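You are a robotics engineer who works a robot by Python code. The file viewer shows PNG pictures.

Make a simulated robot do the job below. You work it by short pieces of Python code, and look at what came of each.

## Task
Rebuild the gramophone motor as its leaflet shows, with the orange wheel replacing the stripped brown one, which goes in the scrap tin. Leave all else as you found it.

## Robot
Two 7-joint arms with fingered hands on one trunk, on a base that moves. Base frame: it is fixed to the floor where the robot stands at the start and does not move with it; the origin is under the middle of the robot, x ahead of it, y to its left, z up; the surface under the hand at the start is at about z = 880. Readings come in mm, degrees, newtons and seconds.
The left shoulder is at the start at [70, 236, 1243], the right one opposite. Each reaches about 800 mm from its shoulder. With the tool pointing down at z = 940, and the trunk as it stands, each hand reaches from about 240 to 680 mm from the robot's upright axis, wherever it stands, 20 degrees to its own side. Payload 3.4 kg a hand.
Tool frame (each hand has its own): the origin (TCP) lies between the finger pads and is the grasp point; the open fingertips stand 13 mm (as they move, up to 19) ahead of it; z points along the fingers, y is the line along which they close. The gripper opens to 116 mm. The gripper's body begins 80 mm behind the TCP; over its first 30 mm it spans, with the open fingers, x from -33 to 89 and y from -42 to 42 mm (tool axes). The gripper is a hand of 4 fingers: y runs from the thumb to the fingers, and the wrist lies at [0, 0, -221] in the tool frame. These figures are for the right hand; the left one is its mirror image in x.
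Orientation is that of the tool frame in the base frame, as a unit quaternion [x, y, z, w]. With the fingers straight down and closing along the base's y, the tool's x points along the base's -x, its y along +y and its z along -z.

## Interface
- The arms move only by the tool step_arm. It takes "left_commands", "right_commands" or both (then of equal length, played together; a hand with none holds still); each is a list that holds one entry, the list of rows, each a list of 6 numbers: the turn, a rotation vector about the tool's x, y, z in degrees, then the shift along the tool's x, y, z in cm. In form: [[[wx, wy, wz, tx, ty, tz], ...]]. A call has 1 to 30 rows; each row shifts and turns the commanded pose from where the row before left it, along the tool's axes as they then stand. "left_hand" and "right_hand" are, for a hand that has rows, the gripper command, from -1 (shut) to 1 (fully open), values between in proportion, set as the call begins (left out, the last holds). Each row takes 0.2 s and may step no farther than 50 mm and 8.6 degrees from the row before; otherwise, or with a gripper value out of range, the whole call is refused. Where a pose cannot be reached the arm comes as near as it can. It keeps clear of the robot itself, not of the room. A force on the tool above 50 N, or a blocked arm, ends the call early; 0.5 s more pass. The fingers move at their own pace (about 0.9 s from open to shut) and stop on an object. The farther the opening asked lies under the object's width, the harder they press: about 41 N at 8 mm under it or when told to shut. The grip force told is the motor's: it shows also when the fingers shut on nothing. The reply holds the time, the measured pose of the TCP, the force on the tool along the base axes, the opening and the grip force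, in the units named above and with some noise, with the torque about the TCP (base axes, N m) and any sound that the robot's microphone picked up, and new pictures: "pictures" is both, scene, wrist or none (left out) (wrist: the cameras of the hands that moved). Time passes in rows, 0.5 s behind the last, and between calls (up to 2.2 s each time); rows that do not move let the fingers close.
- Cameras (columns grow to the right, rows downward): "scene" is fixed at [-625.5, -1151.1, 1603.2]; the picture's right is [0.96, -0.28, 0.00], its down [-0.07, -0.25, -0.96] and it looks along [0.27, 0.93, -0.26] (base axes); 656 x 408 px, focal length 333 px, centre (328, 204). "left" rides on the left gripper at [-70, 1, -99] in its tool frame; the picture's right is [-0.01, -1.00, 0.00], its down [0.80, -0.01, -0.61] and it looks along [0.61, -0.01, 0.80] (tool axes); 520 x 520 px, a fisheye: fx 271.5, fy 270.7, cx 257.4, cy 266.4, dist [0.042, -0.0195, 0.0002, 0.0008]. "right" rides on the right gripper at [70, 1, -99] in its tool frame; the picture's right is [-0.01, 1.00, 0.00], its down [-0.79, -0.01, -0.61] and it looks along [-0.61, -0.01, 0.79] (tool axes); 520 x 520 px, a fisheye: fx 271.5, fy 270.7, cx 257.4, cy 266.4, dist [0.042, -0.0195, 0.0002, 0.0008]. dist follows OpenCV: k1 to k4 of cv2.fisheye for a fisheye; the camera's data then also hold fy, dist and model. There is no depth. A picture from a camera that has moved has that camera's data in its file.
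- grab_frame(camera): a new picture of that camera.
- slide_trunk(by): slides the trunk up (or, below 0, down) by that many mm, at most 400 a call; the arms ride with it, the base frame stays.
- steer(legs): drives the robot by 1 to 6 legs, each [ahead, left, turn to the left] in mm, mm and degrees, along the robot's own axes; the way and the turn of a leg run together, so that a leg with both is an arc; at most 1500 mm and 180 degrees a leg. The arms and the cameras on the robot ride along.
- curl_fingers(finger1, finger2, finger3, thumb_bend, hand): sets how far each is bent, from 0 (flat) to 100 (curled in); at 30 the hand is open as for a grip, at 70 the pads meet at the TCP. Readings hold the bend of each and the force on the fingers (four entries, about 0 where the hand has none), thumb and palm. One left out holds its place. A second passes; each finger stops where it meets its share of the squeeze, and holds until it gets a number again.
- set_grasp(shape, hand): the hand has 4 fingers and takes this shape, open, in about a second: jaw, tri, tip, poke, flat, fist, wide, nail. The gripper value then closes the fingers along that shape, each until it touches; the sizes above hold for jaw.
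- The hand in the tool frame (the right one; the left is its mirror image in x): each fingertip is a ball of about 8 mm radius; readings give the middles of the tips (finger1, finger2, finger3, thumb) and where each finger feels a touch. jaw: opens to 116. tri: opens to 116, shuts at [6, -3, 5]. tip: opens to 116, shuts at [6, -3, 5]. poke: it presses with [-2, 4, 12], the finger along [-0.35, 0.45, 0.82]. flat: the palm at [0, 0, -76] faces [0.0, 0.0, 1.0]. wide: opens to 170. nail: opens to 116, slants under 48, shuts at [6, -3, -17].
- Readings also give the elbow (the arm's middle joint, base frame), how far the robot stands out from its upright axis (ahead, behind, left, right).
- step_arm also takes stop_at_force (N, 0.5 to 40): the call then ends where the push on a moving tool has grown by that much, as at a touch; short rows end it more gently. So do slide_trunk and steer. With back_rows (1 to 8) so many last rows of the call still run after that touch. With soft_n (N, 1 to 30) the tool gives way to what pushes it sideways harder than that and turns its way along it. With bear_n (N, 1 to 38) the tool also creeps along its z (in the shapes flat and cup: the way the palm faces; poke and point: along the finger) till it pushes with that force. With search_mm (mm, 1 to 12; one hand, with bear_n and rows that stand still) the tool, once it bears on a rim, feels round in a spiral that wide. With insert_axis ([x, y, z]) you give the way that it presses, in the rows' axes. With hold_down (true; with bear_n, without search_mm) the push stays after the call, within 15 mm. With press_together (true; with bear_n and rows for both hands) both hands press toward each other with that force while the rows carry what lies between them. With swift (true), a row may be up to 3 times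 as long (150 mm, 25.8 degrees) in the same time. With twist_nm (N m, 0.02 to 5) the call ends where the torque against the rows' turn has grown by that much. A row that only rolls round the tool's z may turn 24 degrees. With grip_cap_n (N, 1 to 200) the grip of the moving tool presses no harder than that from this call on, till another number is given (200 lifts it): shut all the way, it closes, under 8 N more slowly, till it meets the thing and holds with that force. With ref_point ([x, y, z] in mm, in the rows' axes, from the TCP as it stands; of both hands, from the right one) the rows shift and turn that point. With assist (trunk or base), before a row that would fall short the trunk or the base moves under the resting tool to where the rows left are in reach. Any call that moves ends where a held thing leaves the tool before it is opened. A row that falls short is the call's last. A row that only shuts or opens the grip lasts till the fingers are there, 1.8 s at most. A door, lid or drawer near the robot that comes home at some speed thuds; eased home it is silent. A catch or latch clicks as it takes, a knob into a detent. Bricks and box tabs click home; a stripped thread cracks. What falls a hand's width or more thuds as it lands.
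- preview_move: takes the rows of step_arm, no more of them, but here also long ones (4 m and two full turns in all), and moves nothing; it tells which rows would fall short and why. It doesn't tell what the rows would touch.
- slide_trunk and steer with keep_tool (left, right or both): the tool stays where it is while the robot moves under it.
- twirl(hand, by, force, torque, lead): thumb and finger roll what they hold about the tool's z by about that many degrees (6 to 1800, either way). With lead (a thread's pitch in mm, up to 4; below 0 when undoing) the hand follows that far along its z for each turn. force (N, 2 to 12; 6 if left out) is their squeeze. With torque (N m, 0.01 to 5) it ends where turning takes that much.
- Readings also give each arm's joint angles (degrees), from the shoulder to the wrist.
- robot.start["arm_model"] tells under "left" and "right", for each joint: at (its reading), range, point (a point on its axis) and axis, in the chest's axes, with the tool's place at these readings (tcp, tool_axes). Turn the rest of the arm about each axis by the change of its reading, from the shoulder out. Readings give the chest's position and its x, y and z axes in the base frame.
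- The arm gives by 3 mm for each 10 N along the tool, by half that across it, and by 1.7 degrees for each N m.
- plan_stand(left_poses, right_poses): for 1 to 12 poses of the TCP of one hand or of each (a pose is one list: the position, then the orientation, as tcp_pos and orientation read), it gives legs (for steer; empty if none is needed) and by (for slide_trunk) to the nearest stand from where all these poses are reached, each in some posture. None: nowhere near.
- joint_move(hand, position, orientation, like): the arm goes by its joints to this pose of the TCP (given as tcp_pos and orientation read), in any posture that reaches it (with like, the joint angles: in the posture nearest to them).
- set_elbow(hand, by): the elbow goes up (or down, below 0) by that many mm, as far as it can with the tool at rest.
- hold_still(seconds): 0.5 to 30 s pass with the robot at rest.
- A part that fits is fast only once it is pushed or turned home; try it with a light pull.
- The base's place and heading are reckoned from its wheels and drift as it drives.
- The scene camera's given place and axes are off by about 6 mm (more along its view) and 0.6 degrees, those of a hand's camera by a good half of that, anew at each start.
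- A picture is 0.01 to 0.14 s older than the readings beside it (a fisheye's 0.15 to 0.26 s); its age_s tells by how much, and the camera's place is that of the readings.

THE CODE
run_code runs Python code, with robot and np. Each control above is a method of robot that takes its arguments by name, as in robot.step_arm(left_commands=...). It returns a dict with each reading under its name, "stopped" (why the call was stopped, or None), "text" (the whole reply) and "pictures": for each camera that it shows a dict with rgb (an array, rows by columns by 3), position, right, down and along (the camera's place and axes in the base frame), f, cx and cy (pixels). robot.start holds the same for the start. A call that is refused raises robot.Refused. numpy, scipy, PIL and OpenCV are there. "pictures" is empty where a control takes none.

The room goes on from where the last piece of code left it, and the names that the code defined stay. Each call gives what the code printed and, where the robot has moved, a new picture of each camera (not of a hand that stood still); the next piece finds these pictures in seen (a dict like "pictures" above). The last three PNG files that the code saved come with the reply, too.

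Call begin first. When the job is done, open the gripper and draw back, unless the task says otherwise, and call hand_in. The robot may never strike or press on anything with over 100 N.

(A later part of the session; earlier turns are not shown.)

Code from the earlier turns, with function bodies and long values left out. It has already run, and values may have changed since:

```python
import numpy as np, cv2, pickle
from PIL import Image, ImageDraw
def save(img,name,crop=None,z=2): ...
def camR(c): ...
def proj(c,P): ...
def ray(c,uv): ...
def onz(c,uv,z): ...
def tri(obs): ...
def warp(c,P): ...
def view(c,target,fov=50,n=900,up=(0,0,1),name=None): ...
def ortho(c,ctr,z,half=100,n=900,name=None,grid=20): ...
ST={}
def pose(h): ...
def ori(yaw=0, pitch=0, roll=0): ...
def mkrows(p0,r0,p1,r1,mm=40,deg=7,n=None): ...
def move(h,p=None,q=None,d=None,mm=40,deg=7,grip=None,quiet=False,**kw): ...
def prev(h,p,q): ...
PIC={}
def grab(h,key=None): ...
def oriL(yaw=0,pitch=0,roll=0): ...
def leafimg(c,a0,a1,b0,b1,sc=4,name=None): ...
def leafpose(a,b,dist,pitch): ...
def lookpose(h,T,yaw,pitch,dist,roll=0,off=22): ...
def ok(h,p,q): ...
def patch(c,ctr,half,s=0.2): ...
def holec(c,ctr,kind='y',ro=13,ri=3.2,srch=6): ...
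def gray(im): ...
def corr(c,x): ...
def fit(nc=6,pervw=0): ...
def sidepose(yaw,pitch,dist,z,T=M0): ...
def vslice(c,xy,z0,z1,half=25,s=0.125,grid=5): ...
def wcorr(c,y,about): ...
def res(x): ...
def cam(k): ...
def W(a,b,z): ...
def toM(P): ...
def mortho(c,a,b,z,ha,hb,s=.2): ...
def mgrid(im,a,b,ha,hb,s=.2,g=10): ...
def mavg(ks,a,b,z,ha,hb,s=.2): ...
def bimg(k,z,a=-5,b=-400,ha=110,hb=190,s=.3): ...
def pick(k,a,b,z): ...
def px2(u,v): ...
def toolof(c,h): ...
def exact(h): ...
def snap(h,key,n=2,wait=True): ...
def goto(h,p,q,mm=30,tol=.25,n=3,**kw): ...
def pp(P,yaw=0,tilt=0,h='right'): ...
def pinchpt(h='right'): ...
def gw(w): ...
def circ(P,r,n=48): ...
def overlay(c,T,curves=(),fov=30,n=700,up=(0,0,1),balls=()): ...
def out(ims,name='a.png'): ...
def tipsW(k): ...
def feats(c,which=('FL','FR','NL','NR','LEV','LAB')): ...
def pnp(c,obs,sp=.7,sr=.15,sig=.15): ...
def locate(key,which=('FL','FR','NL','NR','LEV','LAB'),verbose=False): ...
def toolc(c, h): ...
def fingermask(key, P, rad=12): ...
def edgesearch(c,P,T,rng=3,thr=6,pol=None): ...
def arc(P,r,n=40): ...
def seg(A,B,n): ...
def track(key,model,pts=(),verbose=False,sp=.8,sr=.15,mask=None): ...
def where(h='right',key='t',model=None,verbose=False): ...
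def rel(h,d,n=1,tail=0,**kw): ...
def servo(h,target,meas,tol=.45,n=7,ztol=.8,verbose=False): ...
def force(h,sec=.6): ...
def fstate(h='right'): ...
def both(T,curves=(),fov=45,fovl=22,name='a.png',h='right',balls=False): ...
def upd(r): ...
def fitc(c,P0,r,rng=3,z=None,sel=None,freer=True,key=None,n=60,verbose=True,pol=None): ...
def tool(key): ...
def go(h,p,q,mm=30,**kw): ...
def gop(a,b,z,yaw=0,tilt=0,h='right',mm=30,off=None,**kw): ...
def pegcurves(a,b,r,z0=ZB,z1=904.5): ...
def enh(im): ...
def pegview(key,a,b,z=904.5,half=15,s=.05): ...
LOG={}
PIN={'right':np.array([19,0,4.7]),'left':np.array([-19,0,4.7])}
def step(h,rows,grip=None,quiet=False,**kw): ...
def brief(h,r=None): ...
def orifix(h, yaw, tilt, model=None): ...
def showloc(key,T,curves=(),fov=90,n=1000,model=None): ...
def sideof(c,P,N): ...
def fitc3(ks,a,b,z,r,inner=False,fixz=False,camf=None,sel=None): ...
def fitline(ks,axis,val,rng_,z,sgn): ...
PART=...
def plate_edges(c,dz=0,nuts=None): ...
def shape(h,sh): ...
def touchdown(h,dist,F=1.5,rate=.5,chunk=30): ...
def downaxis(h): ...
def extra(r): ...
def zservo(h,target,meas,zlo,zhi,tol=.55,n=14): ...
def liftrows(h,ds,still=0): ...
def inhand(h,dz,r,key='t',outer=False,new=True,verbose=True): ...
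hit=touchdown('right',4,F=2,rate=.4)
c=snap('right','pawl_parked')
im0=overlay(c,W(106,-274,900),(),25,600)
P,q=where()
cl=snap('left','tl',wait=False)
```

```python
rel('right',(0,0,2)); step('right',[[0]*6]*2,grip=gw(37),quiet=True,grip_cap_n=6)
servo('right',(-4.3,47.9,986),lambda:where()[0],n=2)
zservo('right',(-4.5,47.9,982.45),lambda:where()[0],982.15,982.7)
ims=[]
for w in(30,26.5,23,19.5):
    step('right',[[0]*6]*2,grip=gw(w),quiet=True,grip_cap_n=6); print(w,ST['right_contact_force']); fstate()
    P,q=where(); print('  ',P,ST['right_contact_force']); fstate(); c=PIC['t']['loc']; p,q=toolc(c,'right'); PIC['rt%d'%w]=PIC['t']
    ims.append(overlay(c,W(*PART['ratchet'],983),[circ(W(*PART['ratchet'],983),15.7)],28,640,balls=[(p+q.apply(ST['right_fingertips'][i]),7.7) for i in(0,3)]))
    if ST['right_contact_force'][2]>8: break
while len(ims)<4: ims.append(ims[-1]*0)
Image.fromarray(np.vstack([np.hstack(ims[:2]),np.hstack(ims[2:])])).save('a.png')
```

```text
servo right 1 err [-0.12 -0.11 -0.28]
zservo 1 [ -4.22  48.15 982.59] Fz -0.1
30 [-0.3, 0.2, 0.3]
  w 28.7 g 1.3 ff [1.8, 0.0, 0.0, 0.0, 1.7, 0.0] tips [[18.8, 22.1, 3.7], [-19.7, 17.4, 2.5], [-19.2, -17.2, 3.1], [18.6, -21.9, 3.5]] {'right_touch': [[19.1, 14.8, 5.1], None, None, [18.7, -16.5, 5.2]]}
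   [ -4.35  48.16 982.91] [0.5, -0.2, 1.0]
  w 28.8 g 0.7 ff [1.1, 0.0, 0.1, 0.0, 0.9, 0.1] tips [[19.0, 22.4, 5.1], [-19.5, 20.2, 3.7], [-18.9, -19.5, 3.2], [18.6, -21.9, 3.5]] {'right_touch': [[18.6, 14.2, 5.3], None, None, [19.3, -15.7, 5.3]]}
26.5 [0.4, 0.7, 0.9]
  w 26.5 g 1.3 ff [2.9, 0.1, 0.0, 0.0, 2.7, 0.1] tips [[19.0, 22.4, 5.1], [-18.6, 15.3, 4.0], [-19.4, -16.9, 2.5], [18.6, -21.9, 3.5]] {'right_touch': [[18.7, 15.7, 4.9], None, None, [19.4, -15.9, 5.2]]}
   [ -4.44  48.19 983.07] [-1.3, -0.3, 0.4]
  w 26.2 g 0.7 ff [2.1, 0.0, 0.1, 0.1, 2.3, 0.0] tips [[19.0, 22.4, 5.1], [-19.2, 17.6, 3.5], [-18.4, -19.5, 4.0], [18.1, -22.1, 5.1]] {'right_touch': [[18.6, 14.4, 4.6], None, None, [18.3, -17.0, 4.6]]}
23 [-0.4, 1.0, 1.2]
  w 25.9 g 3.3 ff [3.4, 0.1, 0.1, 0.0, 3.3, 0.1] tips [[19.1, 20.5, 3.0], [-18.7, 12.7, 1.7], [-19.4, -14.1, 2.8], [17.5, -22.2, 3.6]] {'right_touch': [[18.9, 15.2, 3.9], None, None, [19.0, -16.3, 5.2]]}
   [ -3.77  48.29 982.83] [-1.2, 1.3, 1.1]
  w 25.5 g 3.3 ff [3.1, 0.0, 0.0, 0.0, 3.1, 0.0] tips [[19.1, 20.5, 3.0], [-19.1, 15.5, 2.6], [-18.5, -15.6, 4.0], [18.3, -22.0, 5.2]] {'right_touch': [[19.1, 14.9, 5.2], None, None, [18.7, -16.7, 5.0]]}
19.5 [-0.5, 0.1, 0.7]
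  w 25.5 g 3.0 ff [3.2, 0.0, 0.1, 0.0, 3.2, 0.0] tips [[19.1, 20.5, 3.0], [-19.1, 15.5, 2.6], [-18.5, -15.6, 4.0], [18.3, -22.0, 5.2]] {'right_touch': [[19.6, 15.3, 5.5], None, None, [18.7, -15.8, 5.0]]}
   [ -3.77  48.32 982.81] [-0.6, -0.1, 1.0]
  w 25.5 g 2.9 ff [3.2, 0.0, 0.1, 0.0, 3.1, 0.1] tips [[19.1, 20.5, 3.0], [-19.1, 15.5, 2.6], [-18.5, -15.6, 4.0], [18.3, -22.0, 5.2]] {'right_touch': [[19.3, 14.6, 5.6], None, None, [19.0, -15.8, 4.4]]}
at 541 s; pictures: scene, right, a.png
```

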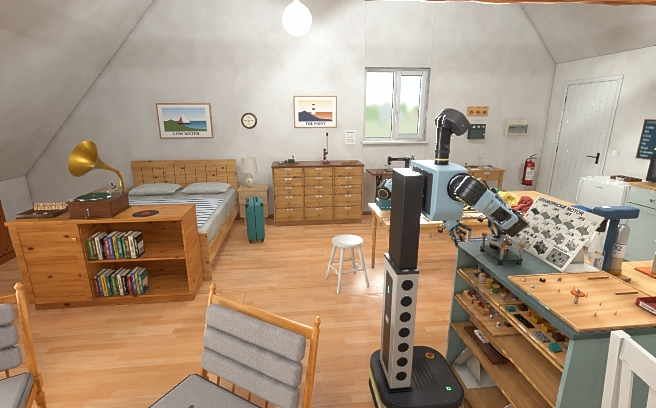

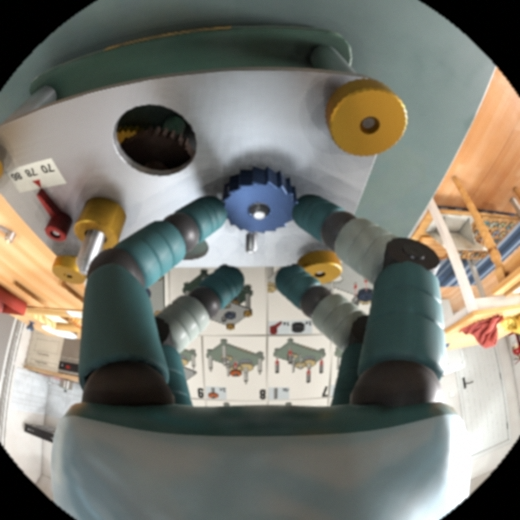

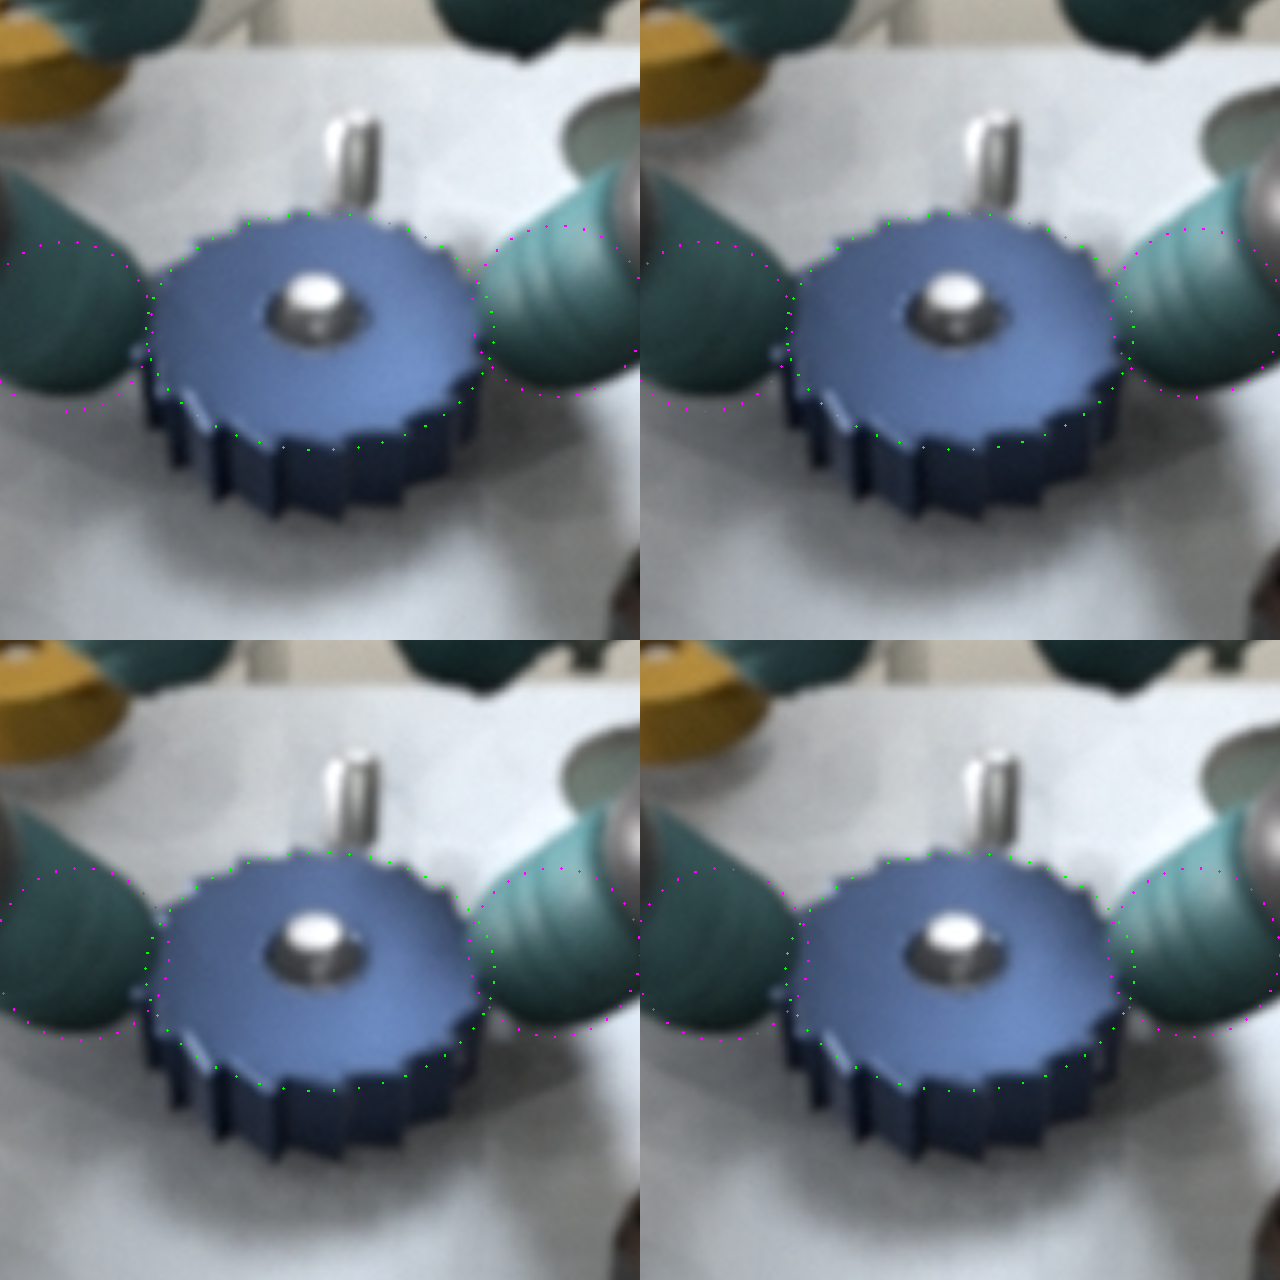

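```python
for i in range(4):
    rel('right',(0,0,-.7)); F=force('right'); print(F,where()[0]); fstate()
    if F[2]>2.5: break
step('right',[[0]*6]*4,grip=gw(16),quiet=True,grip_cap_n=10); print(force('right'),where()[0]); fstate()
c=PIC['t']['loc']; out([overlay(c,W(*PART['ratchet'],983),[circ(W(*PART['ratchet'],983),15.7)],28,640)])
```

```text
[-1.1  -0.62  1.1 ] [ -3.76  48.34 982.81]
  w 25.5 g 2.8 ff [3.1, 0.1, 0.0, 0.1, 3.1, 0.0] tips [[19.1, 20.5, 3.0], [-19.1, 15.5, 2.6], [-18.5, -15.6, 4.0], [18.3, -22.0, 5.2]] {'right_touch': [[18.8, 15.0, 4.5], None, None, [19.0, -16.1, 5.6]]}
[2.63 0.62 2.6 ] [ -2.69  47.97 982.63]
  w 20.4 g 4.3 ff [2.6, 0.0, 0.0, 0.0, 3.5, 0.0] tips [[19.2, 18.4, 4.5], [-19.0, 11.2, 3.3], [-19.6, -12.2, 2.6], [18.9, -18.6, 3.5]] {'right_touch': [[18.9, 15.2, 4.6], None, None, [19.2, -14.7, 4.5]]}
[ 7.41 -0.38 21.8 ] [ -2.14  48.41 988.25]
  w 16.0 g 3.9 ff [21.4, 0.0, 0.0, 0.0, 21.0, 0.1] tips [[19.0, 13.6, 2.9], [-18.1, 6.9, 1.8], [-19.1, -7.6, 1.7], [18.1, -14.7, 4.4]] {'right_touch': [[22.3, 14.1, 11.3], None, None, [20.8, -15.3, 11.5]]}
at 547 s; pictures: scene, right, a.png
```

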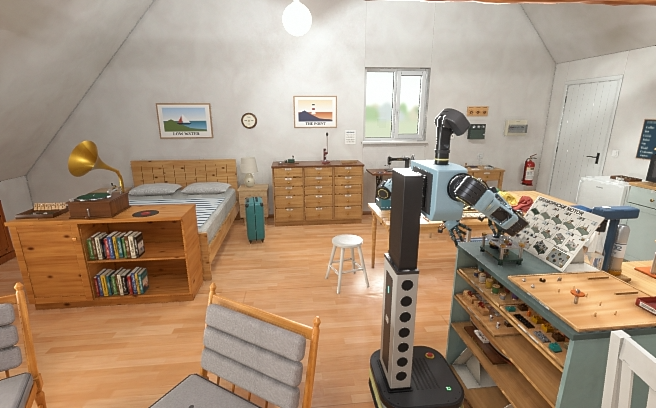

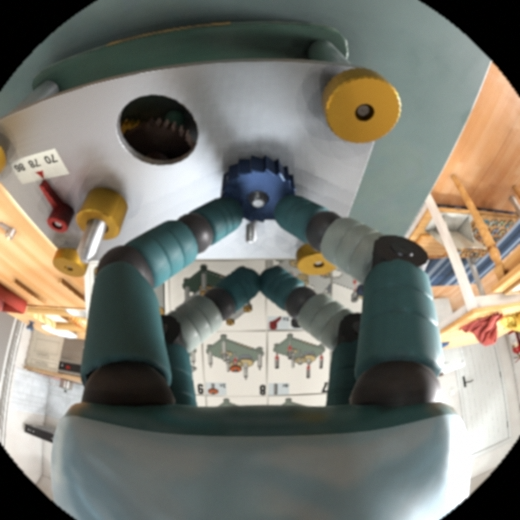

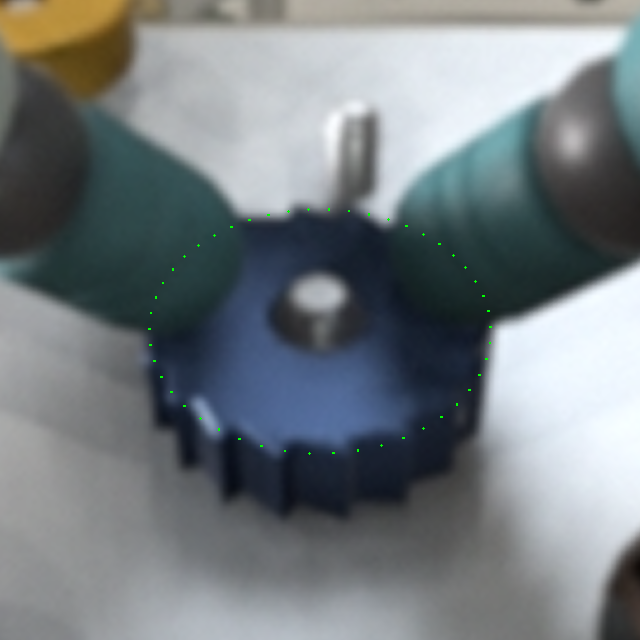

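```python
rel('right',(0,0,8),2); step('right',[[0]*6]*2,grip=gw(38),quiet=True,grip_cap_n=6); rel('right',(0,0,14),2)
gop(-4.05,47.9,1005,30,2,mm=10); print(orifix('right',30,2))
servo('right',(-4.05,47.9,986),lambda:where()[0],n=3)
for i in range(14):
    P,q=where(); F=force('right',.5); print(P,F,ST.get('right_touch'))
    if F[2]>1.3: break
    e=np.array([-4.05,47.9,0])-P; rel('right',(e[0]*.4,e[1]*.4,-1.2 if P[2]>984 else -.35))
rel('right',(0,0,1.2)); print(where()[0],force('right'))
c=PIC['t']['loc']; out([overlay(c,W(*PART['ratchet'],983),[circ(W(*PART['ratchet'],983),15.7)],45,700)])
```

```text
[-0.14  0.14 -0.1 ]
servo right 3 err [-1.15 -0.41  0.67]
[ -2.91  48.27 985.32] [ 0.04 -0.71  0.  ] None
[ -3.81  48.6  984.3 ] [-0.39 -0.59 -0.2 ] None
[ -4.02  48.02 982.41] [-0.55 -0.82  0.4 ] None
[ -4.01  48.01 982.42] [-0.51  0.    0.2 ] None
[ -4.02  48.29 981.64] [ 0.26  0.76 -0.3 ] None
[ -4.19  48.62 981.26] [-0.18 -0.14  1.7 ] None
[ -4.38  47.72 981.56] [0.47 0.19 0.7 ]
at 568 s; pictures: scene, right, a.png
```

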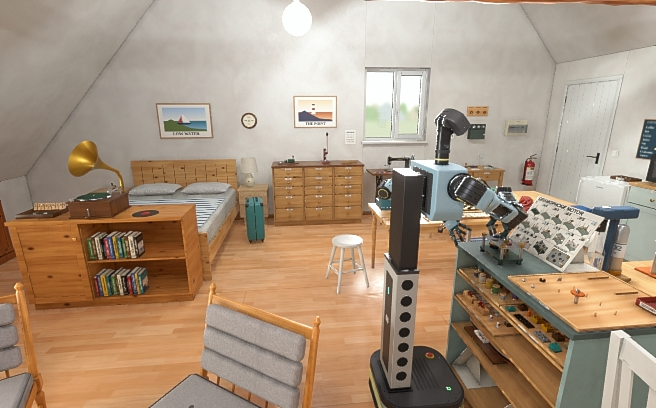

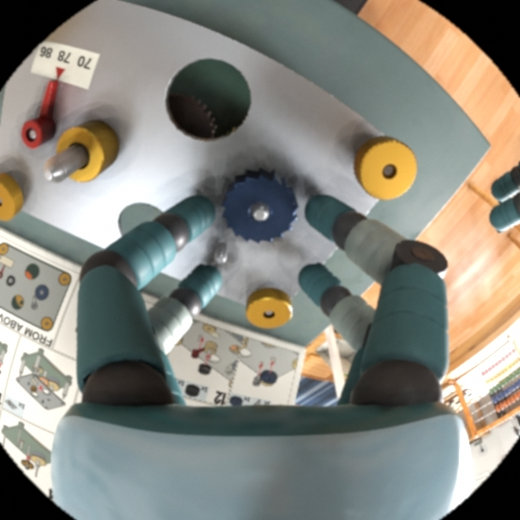

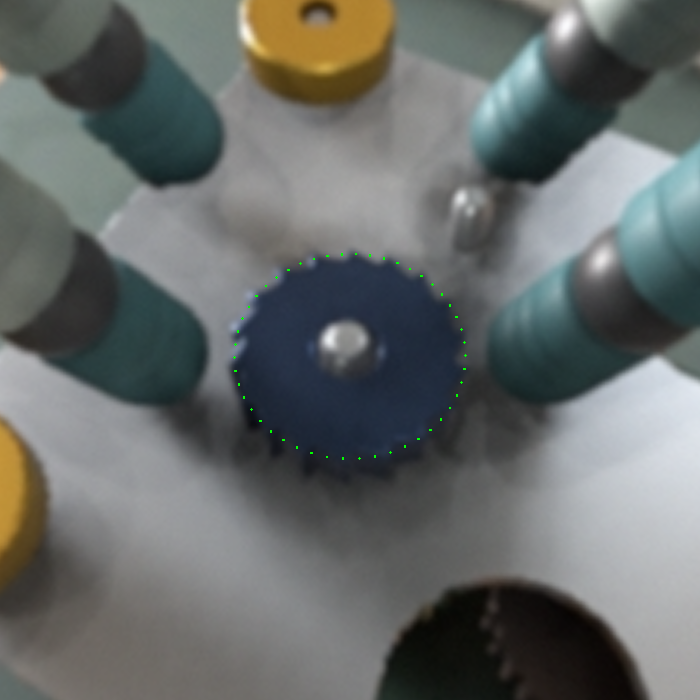

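```python
zservo('right',(-4.2,47.9,981.95),lambda:where()[0],981.75,982.2)
for w,cap in((31,6),(27,8),(21,10)):
    step('right',[[0]*6],grip=gw(w),quiet=True,grip_cap_n=cap); print(w,ST['right_contact_force']); fstate()
    if ST['right_contact_force'][2]>4: break
```

```text
zservo 8 [ -4.64  48.06 982.17] Fz -0.1
31 [0.1, 0.2, -0.2]
  w 31.1 g 0.0 ff [0.1, 0.1, 0.0, 0.0, 0.0, 0.0] tips [[18.5, 23.9, 4.2], [-19.4, 23.1, 5.6], [-19.0, -24.3, 5.3], [18.4, -24.6, 5.3]] {}
27 [-0.8, -0.1, 0.9]
  w 25.3 g 1.1 ff [2.8, 0.0, 0.0, 0.0, 3.0, 0.0] tips [[18.4, 21.1, 3.7], [-19.0, 13.4, 3.7], [-18.3, -13.6, 2.3], [19.6, -22.2, 4.6]] {'right_touch': [[19.2, 15.1, 3.8], None, None, [18.5, -16.1, 5.0]]}
21 [0.7, -0.6, 0.2]
  w 23.4 g 9.6 ff [9.7, 0.1, 0.1, 0.0, 10.7, 0.0] tips [[19.2, 21.2, 4.7], [-19.2, 6.8, 0.0], [-20.0, -5.9, -0.3], [19.2, -20.3, 4.2]] {'right_touch': [[19.7, 14.6, 5.7], None, None, [18.4, -15.2, 3.9]]}
at 579 s; pictures: scene, right
```

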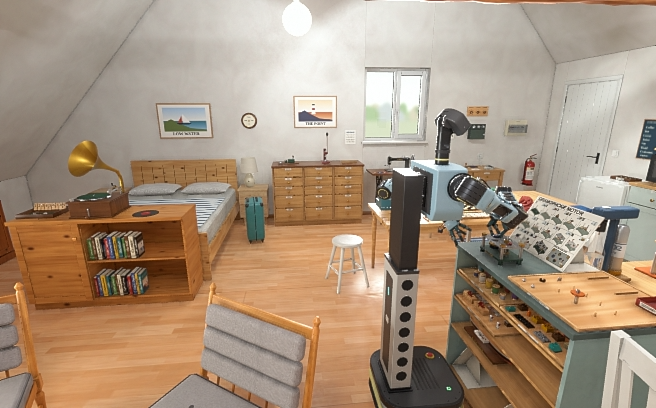

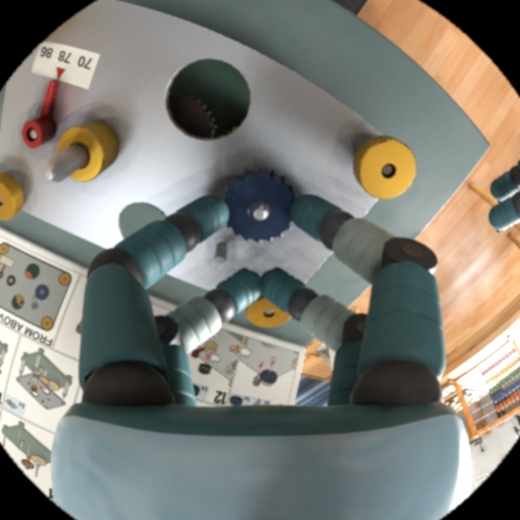

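```python
r=step('right',liftrows('right',[3.5,3.5])); fstate()
P,q=where(); print(P,ST['right_contact_force']); fstate(); cl=snap('left','tl',wait=False)
out([overlay(PIC['t']['loc'],W(*PART['ratchet'],986),(),30,600),overlay(cl,W(*PART['ratchet'],986),(),20,600)])
```

```text
right p [672.9 189.6 994.7] zax [ 0.04  0.01 -1.  ] yaw 18.6 F [1.1, 0.7, -0.5] M [0.03, 0.0, -0.05] w 17.4 g 3.5 t 580.2 
  w 17.4 g 3.5 ff [3.0, 0.0, 0.1, 0.1, 3.8, 0.0] tips [[19.1, 13.4, 3.6], [-18.9, 7.7, 0.6], [-19.1, -6.5, 1.4], [19.1, -15.2, 2.7]] {'right_touch': [[20.1, 15.5, 12.0], None, None, [19.3, -16.7, 11.9]]}
[ -4.84  47.7  989.33] [0.4, -0.7, 1.3]
  w 20.2 g 0.1 ff [1.4, 0.1, 0.0, 0.1, 0.1, 0.1] tips [[19.1, 14.1, 4.3], [-19.5, 15.4, 4.2], [-19.2, -15.0, 3.8], [18.2, -17.0, 3.5]] {'right_touch': [[19.2, 14.7, 12.0], None, None, None]}
at 581 s; pictures: scene, right, a.png
```

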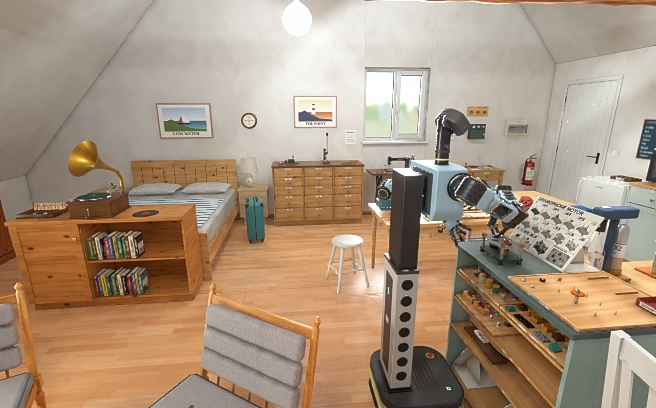

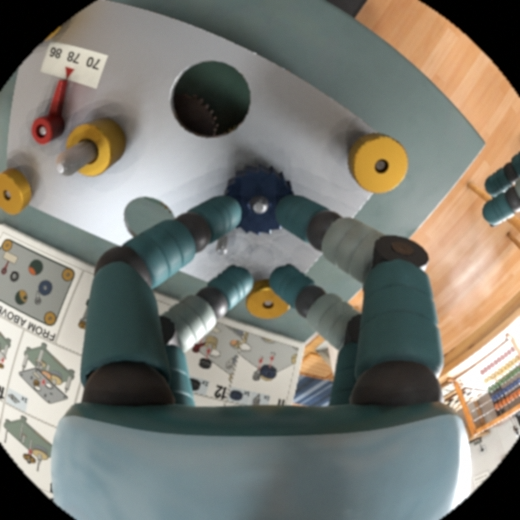

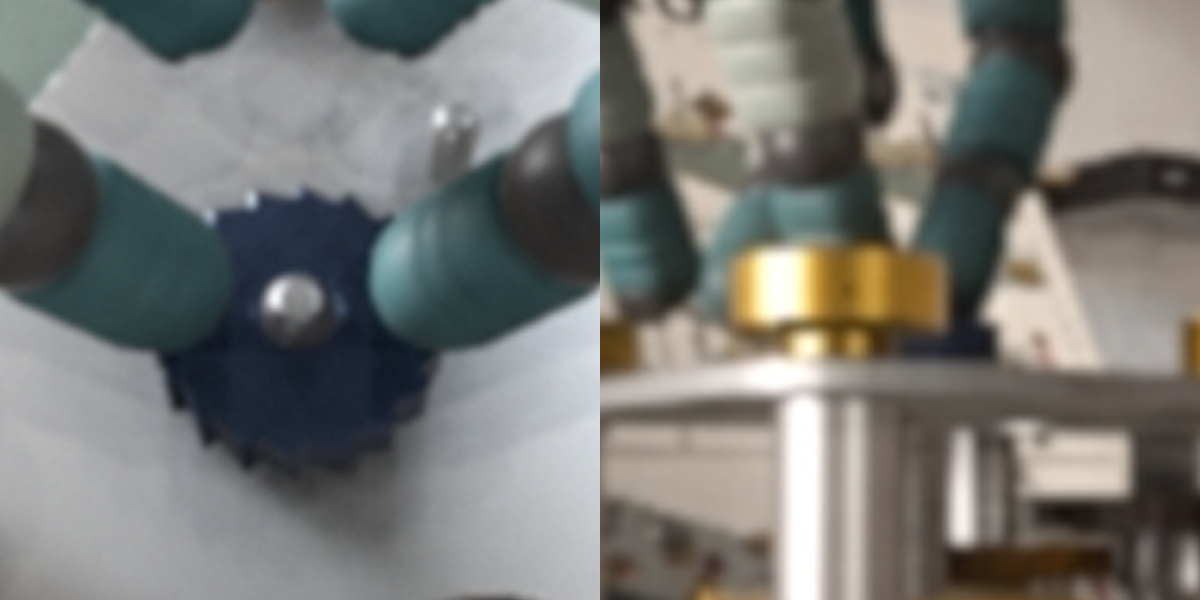

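```python
step('right',[[0]*6]*2,grip=gw(37),quiet=True,grip_cap_n=6)
servo('right',(-4.2,47.9,984.5),lambda:where()[0],n=2)
zservo('right',(-4.2,47.9,981.7),lambda:where()[0],981.45,981.85,n=20)
okk=True
for w,cap in((31,6),(27,8),(21,12),(15,20)):
    step('right',[[0]*6],grip=gw(w),quiet=True,grip_cap_n=cap); print(w,ST['right_contact_force']); fstate()
    if ST['right_contact_force'][2]>4: okk=False; break
if okk and min(ST['right_finger forces'][0],ST['right_finger forces'][4])>13:
    r=step('right',liftrows('right',[3.5,3.5])); fstate()
P,q=where(); print(P,ST['right_contact_force']); fstate(); cl=snap('left','tl',wait=False)
out([overlay(PIC['t']['loc'],W(*PART['ratchet'],986),(),30,600),overlay(cl,W(*PART['ratchet'],986),(),20,600)])
```

```text
servo right 2 err [-0.74 -0.15  0.11]
zservo 11 [ -3.99  48.09 981.49] Fz -0.3
31 [0.6, 0.0, 0.5]
  w 27.7 g 1.8 ff [3.0, 0.0, 0.0, 0.1, 3.2, 0.0] tips [[18.6, 21.0, 3.5], [-19.6, 15.1, 2.6], [-19.3, -15.8, 2.9], [18.8, -22.0, 4.7]] {'right_touch': [[20.0, 15.3, 4.6], None, None, [19.2, -16.7, 4.5]]}
27 [-0.1, 0.9, 0.6]
  w 27.0 g 0.0 ff [1.1, 0.0, 0.1, 0.1, 1.2, 0.0] tips [[18.3, 22.2, 4.1], [-19.6, 15.1, 2.6], [-19.3, -15.8, 2.9], [19.0, -22.4, 4.5]] {'right_touch': [[20.0, 15.0, 3.7], None, None, [18.3, -16.0, 4.9]]}
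21 [0.3, -0.3, 0.5]
  w 23.2 g 11.8 ff [10.8, 0.1, 0.1, 0.0, 11.5, 0.1] tips [[18.7, 21.4, 3.7], [-19.2, 4.9, 0.6], [-19.5, -5.8, 0.0], [18.9, -21.2, 3.6]] {'right_touch': [[19.8, 14.6, 4.6], None, None, [18.7, -14.9, 4.5]]}
15 [2.3, 1.5, -1.2]
  w 22.5 g 19.8 ff [19.2, 0.1, 0.0, 0.0, 19.1, 0.0] tips [[19.0, 19.6, 3.8], [-18.8, 4.6, 0.4], [-19.5, -5.8, 0.0], [19.1, -20.6, 3.5]] {'right_touch': [[21.5, 15.5, 4.4], None, None, [20.3, -15.1, 3.6]]}
right p [675.4 188.  992.6] zax [ 0.04  0.01 -1.  ] yaw 18.6 F [3.5, 1.4, -2.0] M [0.08, -0.11, -0.05] w 17.9 g 18.5 t 599.4 
  w 17.9 g 18.5 ff [14.8, 0.1, 0.0, 0.0, 21.3, 0.1] tips [[19.4, 13.0, 2.8], [-18.8, 4.6, 0.4], [-19.8, -5.1, 0.0], [19.4, -14.3, 3.2]] {'right_touch': [[20.7, 15.9, 12.2], None, None, [19.7, -14.4, 11.3]]}
[ -3.04  47.8  987.65] [3.4, 1.7, -2.6]
  w 17.1 g 13.6 ff [11.6, 0.0, 0.0, 0.1, 17.2, 0.0] tips [[19.4, 13.0, 2.8], [-19.2, 4.5, 0.1], [-18.5, -5.8, 1.2], [18.0, -13.8, 3.0]] {'right_touch': [[21.9, 16.5, 12.1], None, None, [18.7, -14.8, 11.2]]}
at 600 s; pictures: scene, right, a.png
```

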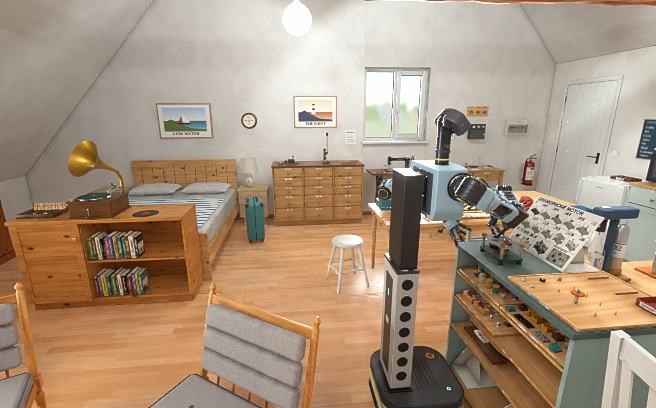

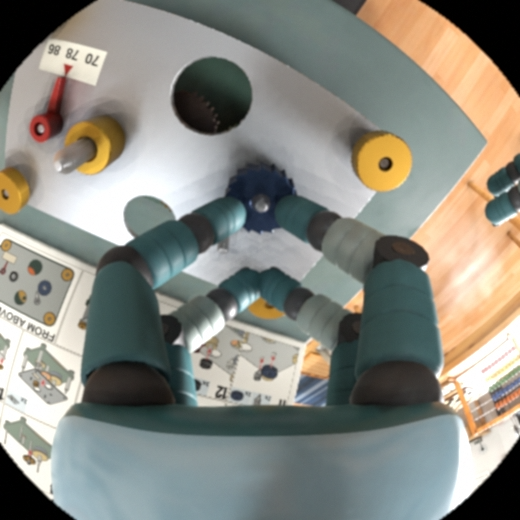

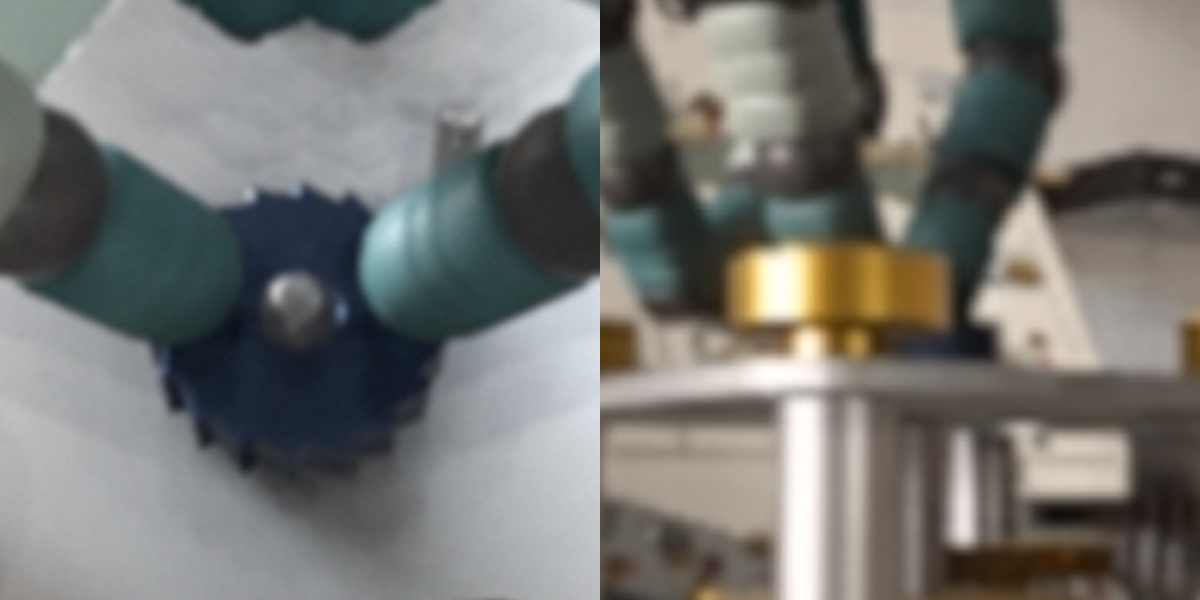

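```python
for i in range(7):
    r=rel('right',(0,0,1)); F=ST['right_contact_force']; print(F,ST['right_finger forces'],ST.get('right_touch'))
    if F[2]<-11 or r['stopped'] or 'right_touch' not in ST: break
P,q=where(); print(P,ST['right_contact_force']); fstate(); cl=snap('left','tl',wait=False)
out([overlay(PIC['t']['loc'],W(*PART['ratchet'],986),(),30,600),overlay(cl,W(*PART['ratchet'],986),(),20,600)])
```

```text
[2.0, 1.1, -3.1] [3.7, 0.1, 0.1, 0.1, 3.5, 0.0] [[22.3, 14.4, 12.2], None, None, [18.5, -15.9, 12.0]]
[0.0, 0.6, -1.6] [2.2, 0.1, 0.1, 0.0, 1.7, 0.0] [[21.0, 15.3, 11.8], None, None, [19.1, -16.1, 11.5]]
  STOP: stopped in row 1 (right hand): the held thing left the tool; the commanded pose is now the measured one
[0.5, -0.8, 2.4] [0.1, 0.1, 0.1, 0.0, 2.9, 0.0] [None, None, None, [21.6, -14.9, 13.7]]
[ -4.2   48.46 991.25] [1.2, 0.6, 3.6]
  w 14.9 g 0.1 ff [0.0, 0.0, 0.0, 0.1, 3.1, 0.0] tips [[18.5, 15.4, 5.0], [-18.5, 15.0, 3.8], [-19.0, -14.5, 4.7], [19.4, -15.2, 4.5]] {'right_touch': [None, None, None, [20.7, -16.6, 14.3]]}
at 603 s; pictures: scene, right, a.png
```

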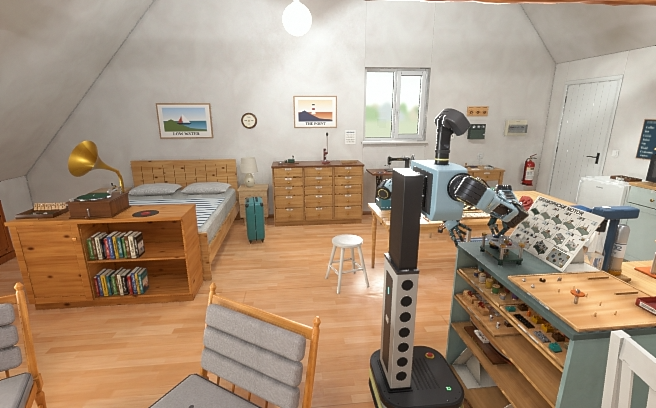

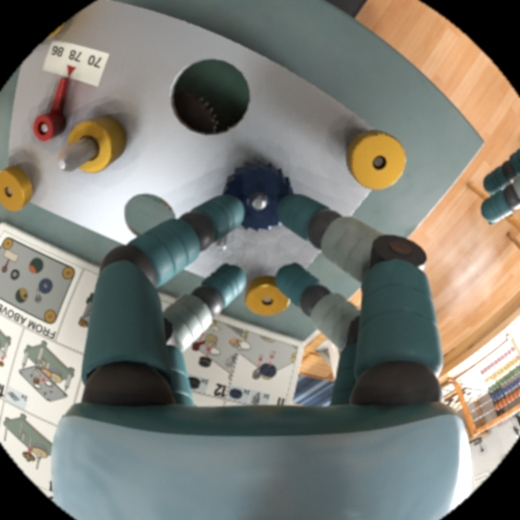

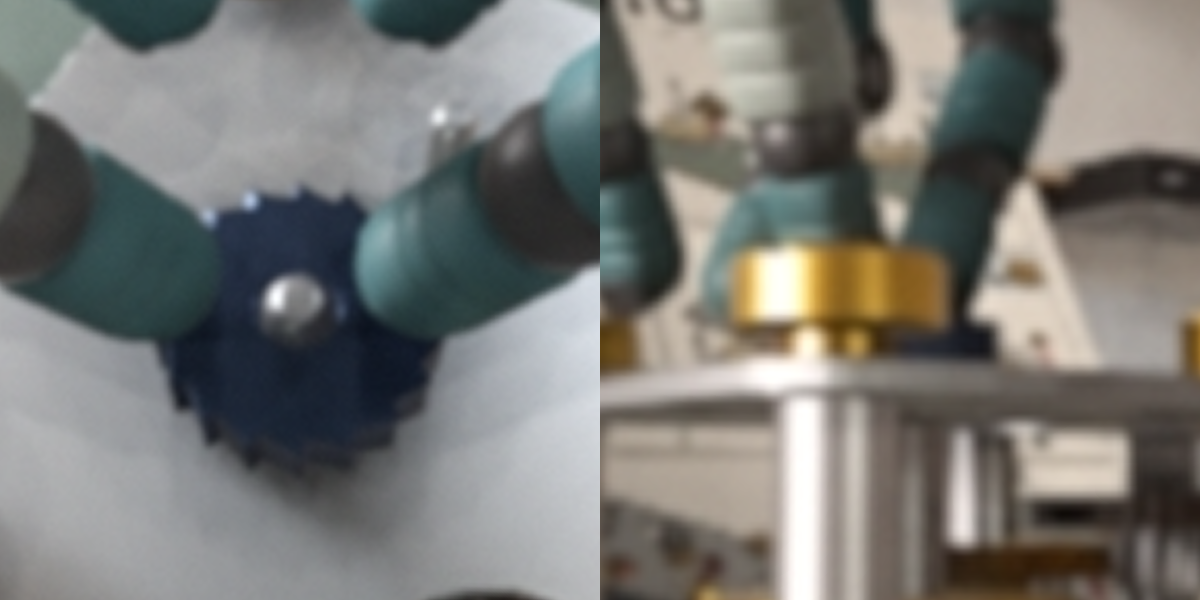

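```python
rel('right',(0,0,5)); step('right',[[0]*6]*2,grip=gw(20),quiet=True,grip_cap_n=6); rel('right',(0,0,12),2)
shape('right','jaw'); PIN['right']=np.array([0,0,4.7]); step('right',[[0]*6]*2,grip=gw(20),quiet=True)
gop(-4.05,47.9,1003,-4,0,mm=10); print(orifix('right',-4,0),orifix('right',-4,0))
servo('right',(-4.05,47.9,992),lambda:where()[0],n=3)
servo('right',(-4.05,47.9,985),lambda:where()[0],n=3)
c=PIC['t']['loc']; out([overlay(c,W(*PART['ratchet'],983),[circ(W(*PART['ratchet'],983),15.7)],45,700)])
print(force('right')); fstate()
```

```text
[-0.2   0.17 -0.1 ] [-0.21  0.22 -0.06]
servo right 2 err [-0.07  0.12  0.11]
servo right 1 err [-0.05 -0.01 -0.18]
[ 0.35  0.27 -0.6 ]
  w 21.1 g 0.2 ff [0.0, 0.1, 0.1, 0.0, 0.0, 0.1] tips [[18.9, 17.7, 4.5], [-18.8, 18.5, 5.1], [-18.4, -17.6, 5.1], [19.2, -17.6, 4.2]] {}
at 617 s; pictures: scene, right, a.png
```

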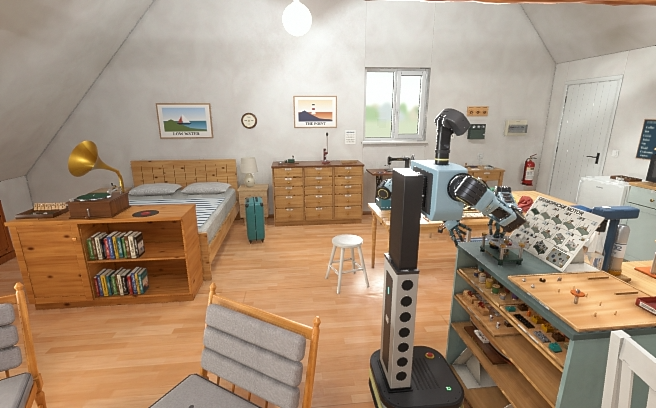

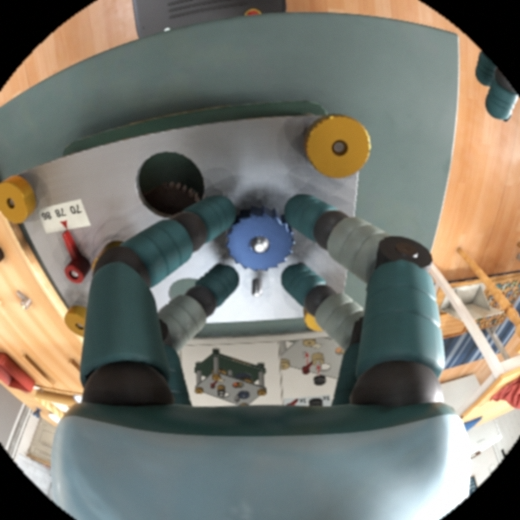

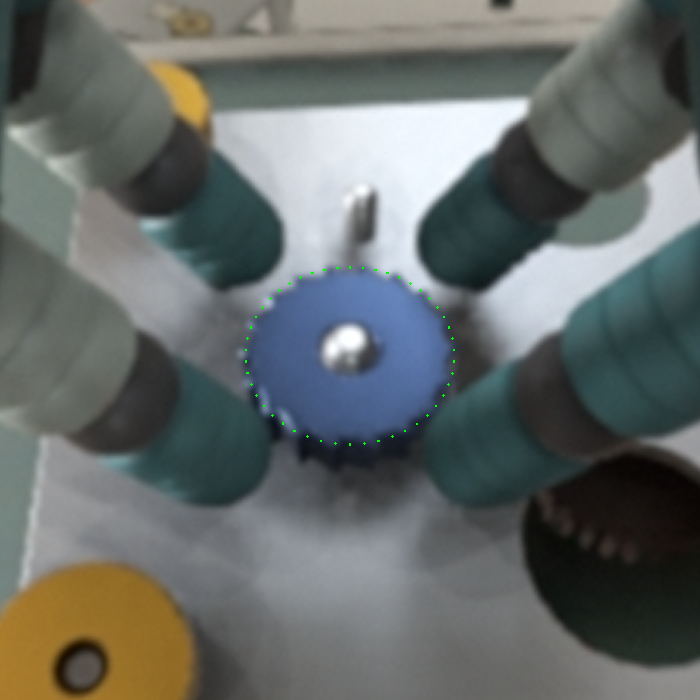

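```python
def probe(a,b,h='right',model=None,n=14,zslow=984,thr=1.3):
    for i in range(n):
        P,q=where(h,model=model); F=np.array(ST[h+'_contact_force']); print('   ',P,F[2])
        if F[2]>thr: return P
        e=np.array([a,b,0])-P; rel(h,(e[0]*.4,e[1]*.4,-1.2 if P[2]>zslow else -.4))
P=probe(-4.05,47.9); zc=P[2]
rel('right',(0,0,1.2))
zservo('right',(-4.05,47.9,zc+.45),lambda:where()[0],zc+.2,zc+.7,n=20)
for w,cap in((14,6),(10,8),(5,12)):
    step('right',[[0]*6],grip=gw(w),quiet=True,grip_cap_n=cap); print(w,ST['right_contact_force']); fstate()
    if ST['right_contact_force'][2]>4: break
print(where()[0],ST['right_contact_force']); fstate()
c=PIC['t']['loc']; out([overlay(c,W(*PART['ratchet'],983),[circ(W(*PART['ratchet'],983),15.7)],40,700)])
```

```text
[ -4.    47.93 985.23] 0.6
    [ -5.1   48.19 984.56] -0.3
    [ -5.14  48.32 982.89] -0.1
    [ -4.12  48.44 982.25] -0.9
    [ -4.32  47.61 981.61] -0.3
    [ -3.34  47.61 982.11] 0.4
    [ -3.37  47.76 981.31] -0.2
    [ -3.37  47.85 981.39] 0.7
    [ -4.37  47.45 981.12] 1.8
zservo 0 [ -4.46  47.81 981.51] Fz 0.0
14 [-0.1, 0.8, -0.1]
  w 13.7 g 0.1 ff [0.1, 0.0, 0.1, 0.0, 0.0, 0.0] tips [[19.0, 15.1, 4.8], [-18.9, 15.0, 5.0], [-18.7, -15.3, 4.9], [18.9, -15.3, 4.9]] {}
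10 [0.1, 1.0, 0.1]
  w 10.7 g 4.1 ff [3.5, 4.0, 3.3, 0.0, 2.7, 0.1] tips [[18.6, 9.7, 3.7], [-18.7, 10.2, 3.8], [-19.0, -10.9, 3.9], [19.0, -10.9, 2.8]] {'right_touch': [[13.4, 7.0, 3.6], [-12.7, 8.7, 4.2], [-14.4, -6.3, 4.3], [12.6, -8.4, 4.2]]}
5 [1.5, 0.7, 0.6]
  w 8.7 g 12.0 ff [9.8, 8.8, 9.1, 0.0, 6.2, 0.0] tips [[18.9, 8.2, 2.0], [-19.0, 7.4, 1.1], [-19.4, -9.8, 2.4], [19.7, -6.6, 2.1]] {'right_touch': [[14.4, 5.2, 4.0], [-14.2, 4.8, 4.0], [-14.2, -7.4, 3.9], [15.8, -5.1, 4.0]]}
[ -3.93  48.39 982.14] [2.4, 1.4, 2.6]
  w 8.6 g 12.2 ff [9.0, 8.5, 8.9, 0.0, 5.7, 0.1] tips [[18.9, 8.2, 2.0], [-18.7, 5.0, 1.7], [-19.0, -9.1, 3.1], [20.0, -4.9, 1.4]] {'right_touch': [[15.8, 4.7, 5.1], [-15.1, 2.7, 5.8], [-14.2, -5.5, 3.6], [15.7, -2.6, 5.2]]}
at 630 s; pictures: scene, right, a.png
```

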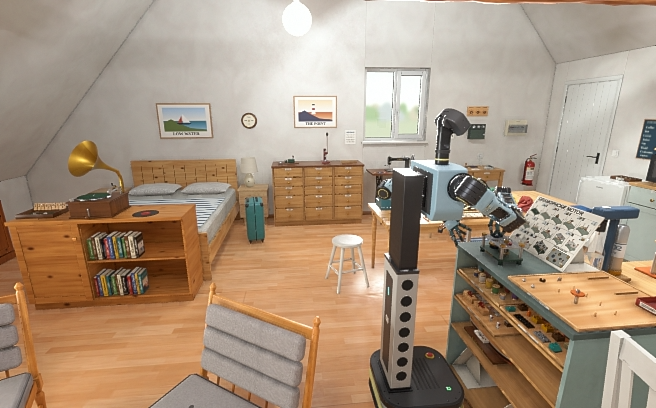

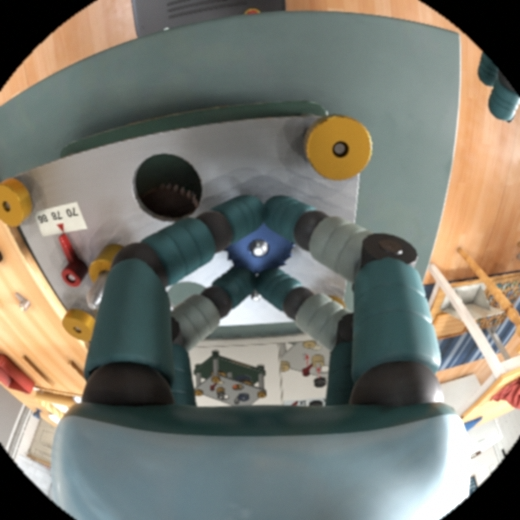

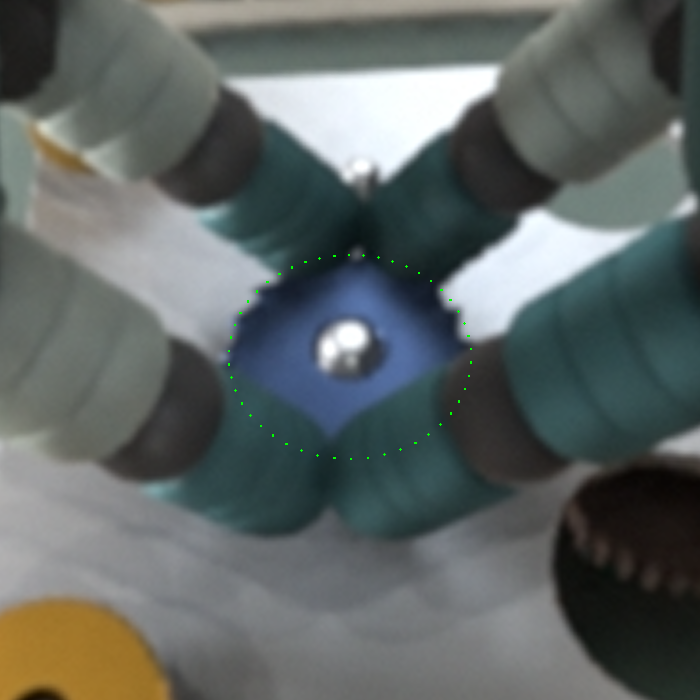

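```python
step('right',[[0]*6]*2,grip=gw(22),quiet=True,grip_cap_n=6); print(force('right')); rel('right',(0,0,30),3)
shape('right','tip'); step('right',[[0]*6]*2,grip=gw(34),quiet=True)
p,q=pp(W(*PART['NL'],1020),60,1); print(ok('right',p,q))
gop(*PART['NL'],1020,60,1,mm=15); gop(*PART['NL'],1000,60,1,mm=10); print(orifix('right',60,1))
servo('right',(*PART['NL'],988),lambda:where()[0],n=2)
zservo('right',(*PART['NL'],982.2),lambda:where()[0],981.8,982.6,tol=.5)
for w,cap in((26,6),(21,10),(15,14)):
    step('right',[[0]*6],grip=gw(w),quiet=True,grip_cap_n=cap); print(w,ST['right_contact_force'],ST['right_moment']); fstate()
    if ST['right_contact_force'][2]>4: break
print(where()[0]); both(W(*PART['NL'],984),fov=40,fovl=25); print(ST['right_joint angles'])
```

```text
[-0.51  0.51 -0.1 ]
True
[-0.18 -0.03  0.25]
servo right 2 err [-0.06 -1.08  0.26]
zservo 8 [-47.44  83.03 982.48] Fz 0.3
26 [-1.1, -0.4, 0.0] [-0.01, 0.02, 0.01]
  w 25.4 g 0.1 ff [0.0, 0.0, 0.0, 0.0, 0.0, 0.0] tips [[19.2, 21.3, 4.4], [-18.7, 20.2, 4.0], [-18.9, -19.9, 4.0], [18.1, -20.5, 5.0]] {}
21 [1.8, 0.5, -0.1] [0.02, -0.04, 0.05]
  w 20.2 g 2.3 ff [3.8, 0.0, 0.1, 0.1, 4.3, 0.1] tips [[19.2, 19.3, 4.3], [-19.4, 11.0, 2.3], [-18.8, -11.0, 2.3], [17.7, -18.0, 5.0]] {'right_touch': [[20.0, 13.4, 3.7], None, None, [20.0, -13.3, 3.7]]}
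15 [1.8, 1.8, -0.2] [0.02, -0.01, 0.04]
  w 20.3 g 13.6 ff [12.4, 0.0, 0.0, 0.1, 12.7, 0.0] tips [[18.9, 18.3, 4.4], [-19.0, 6.5, -0.6], [-19.1, -6.7, 0.4], [17.8, -17.8, 3.7]] {'right_touch': [[20.4, 13.3, 4.4], None, None, [20.1, -11.8, 4.9]]}
[-46.88  83.5  982.06]
[63.5, -13.5, -79.0, 68.4, -121.0, 94.3, 109.3]
at 656 s; pictures: scene, right, a.png
```

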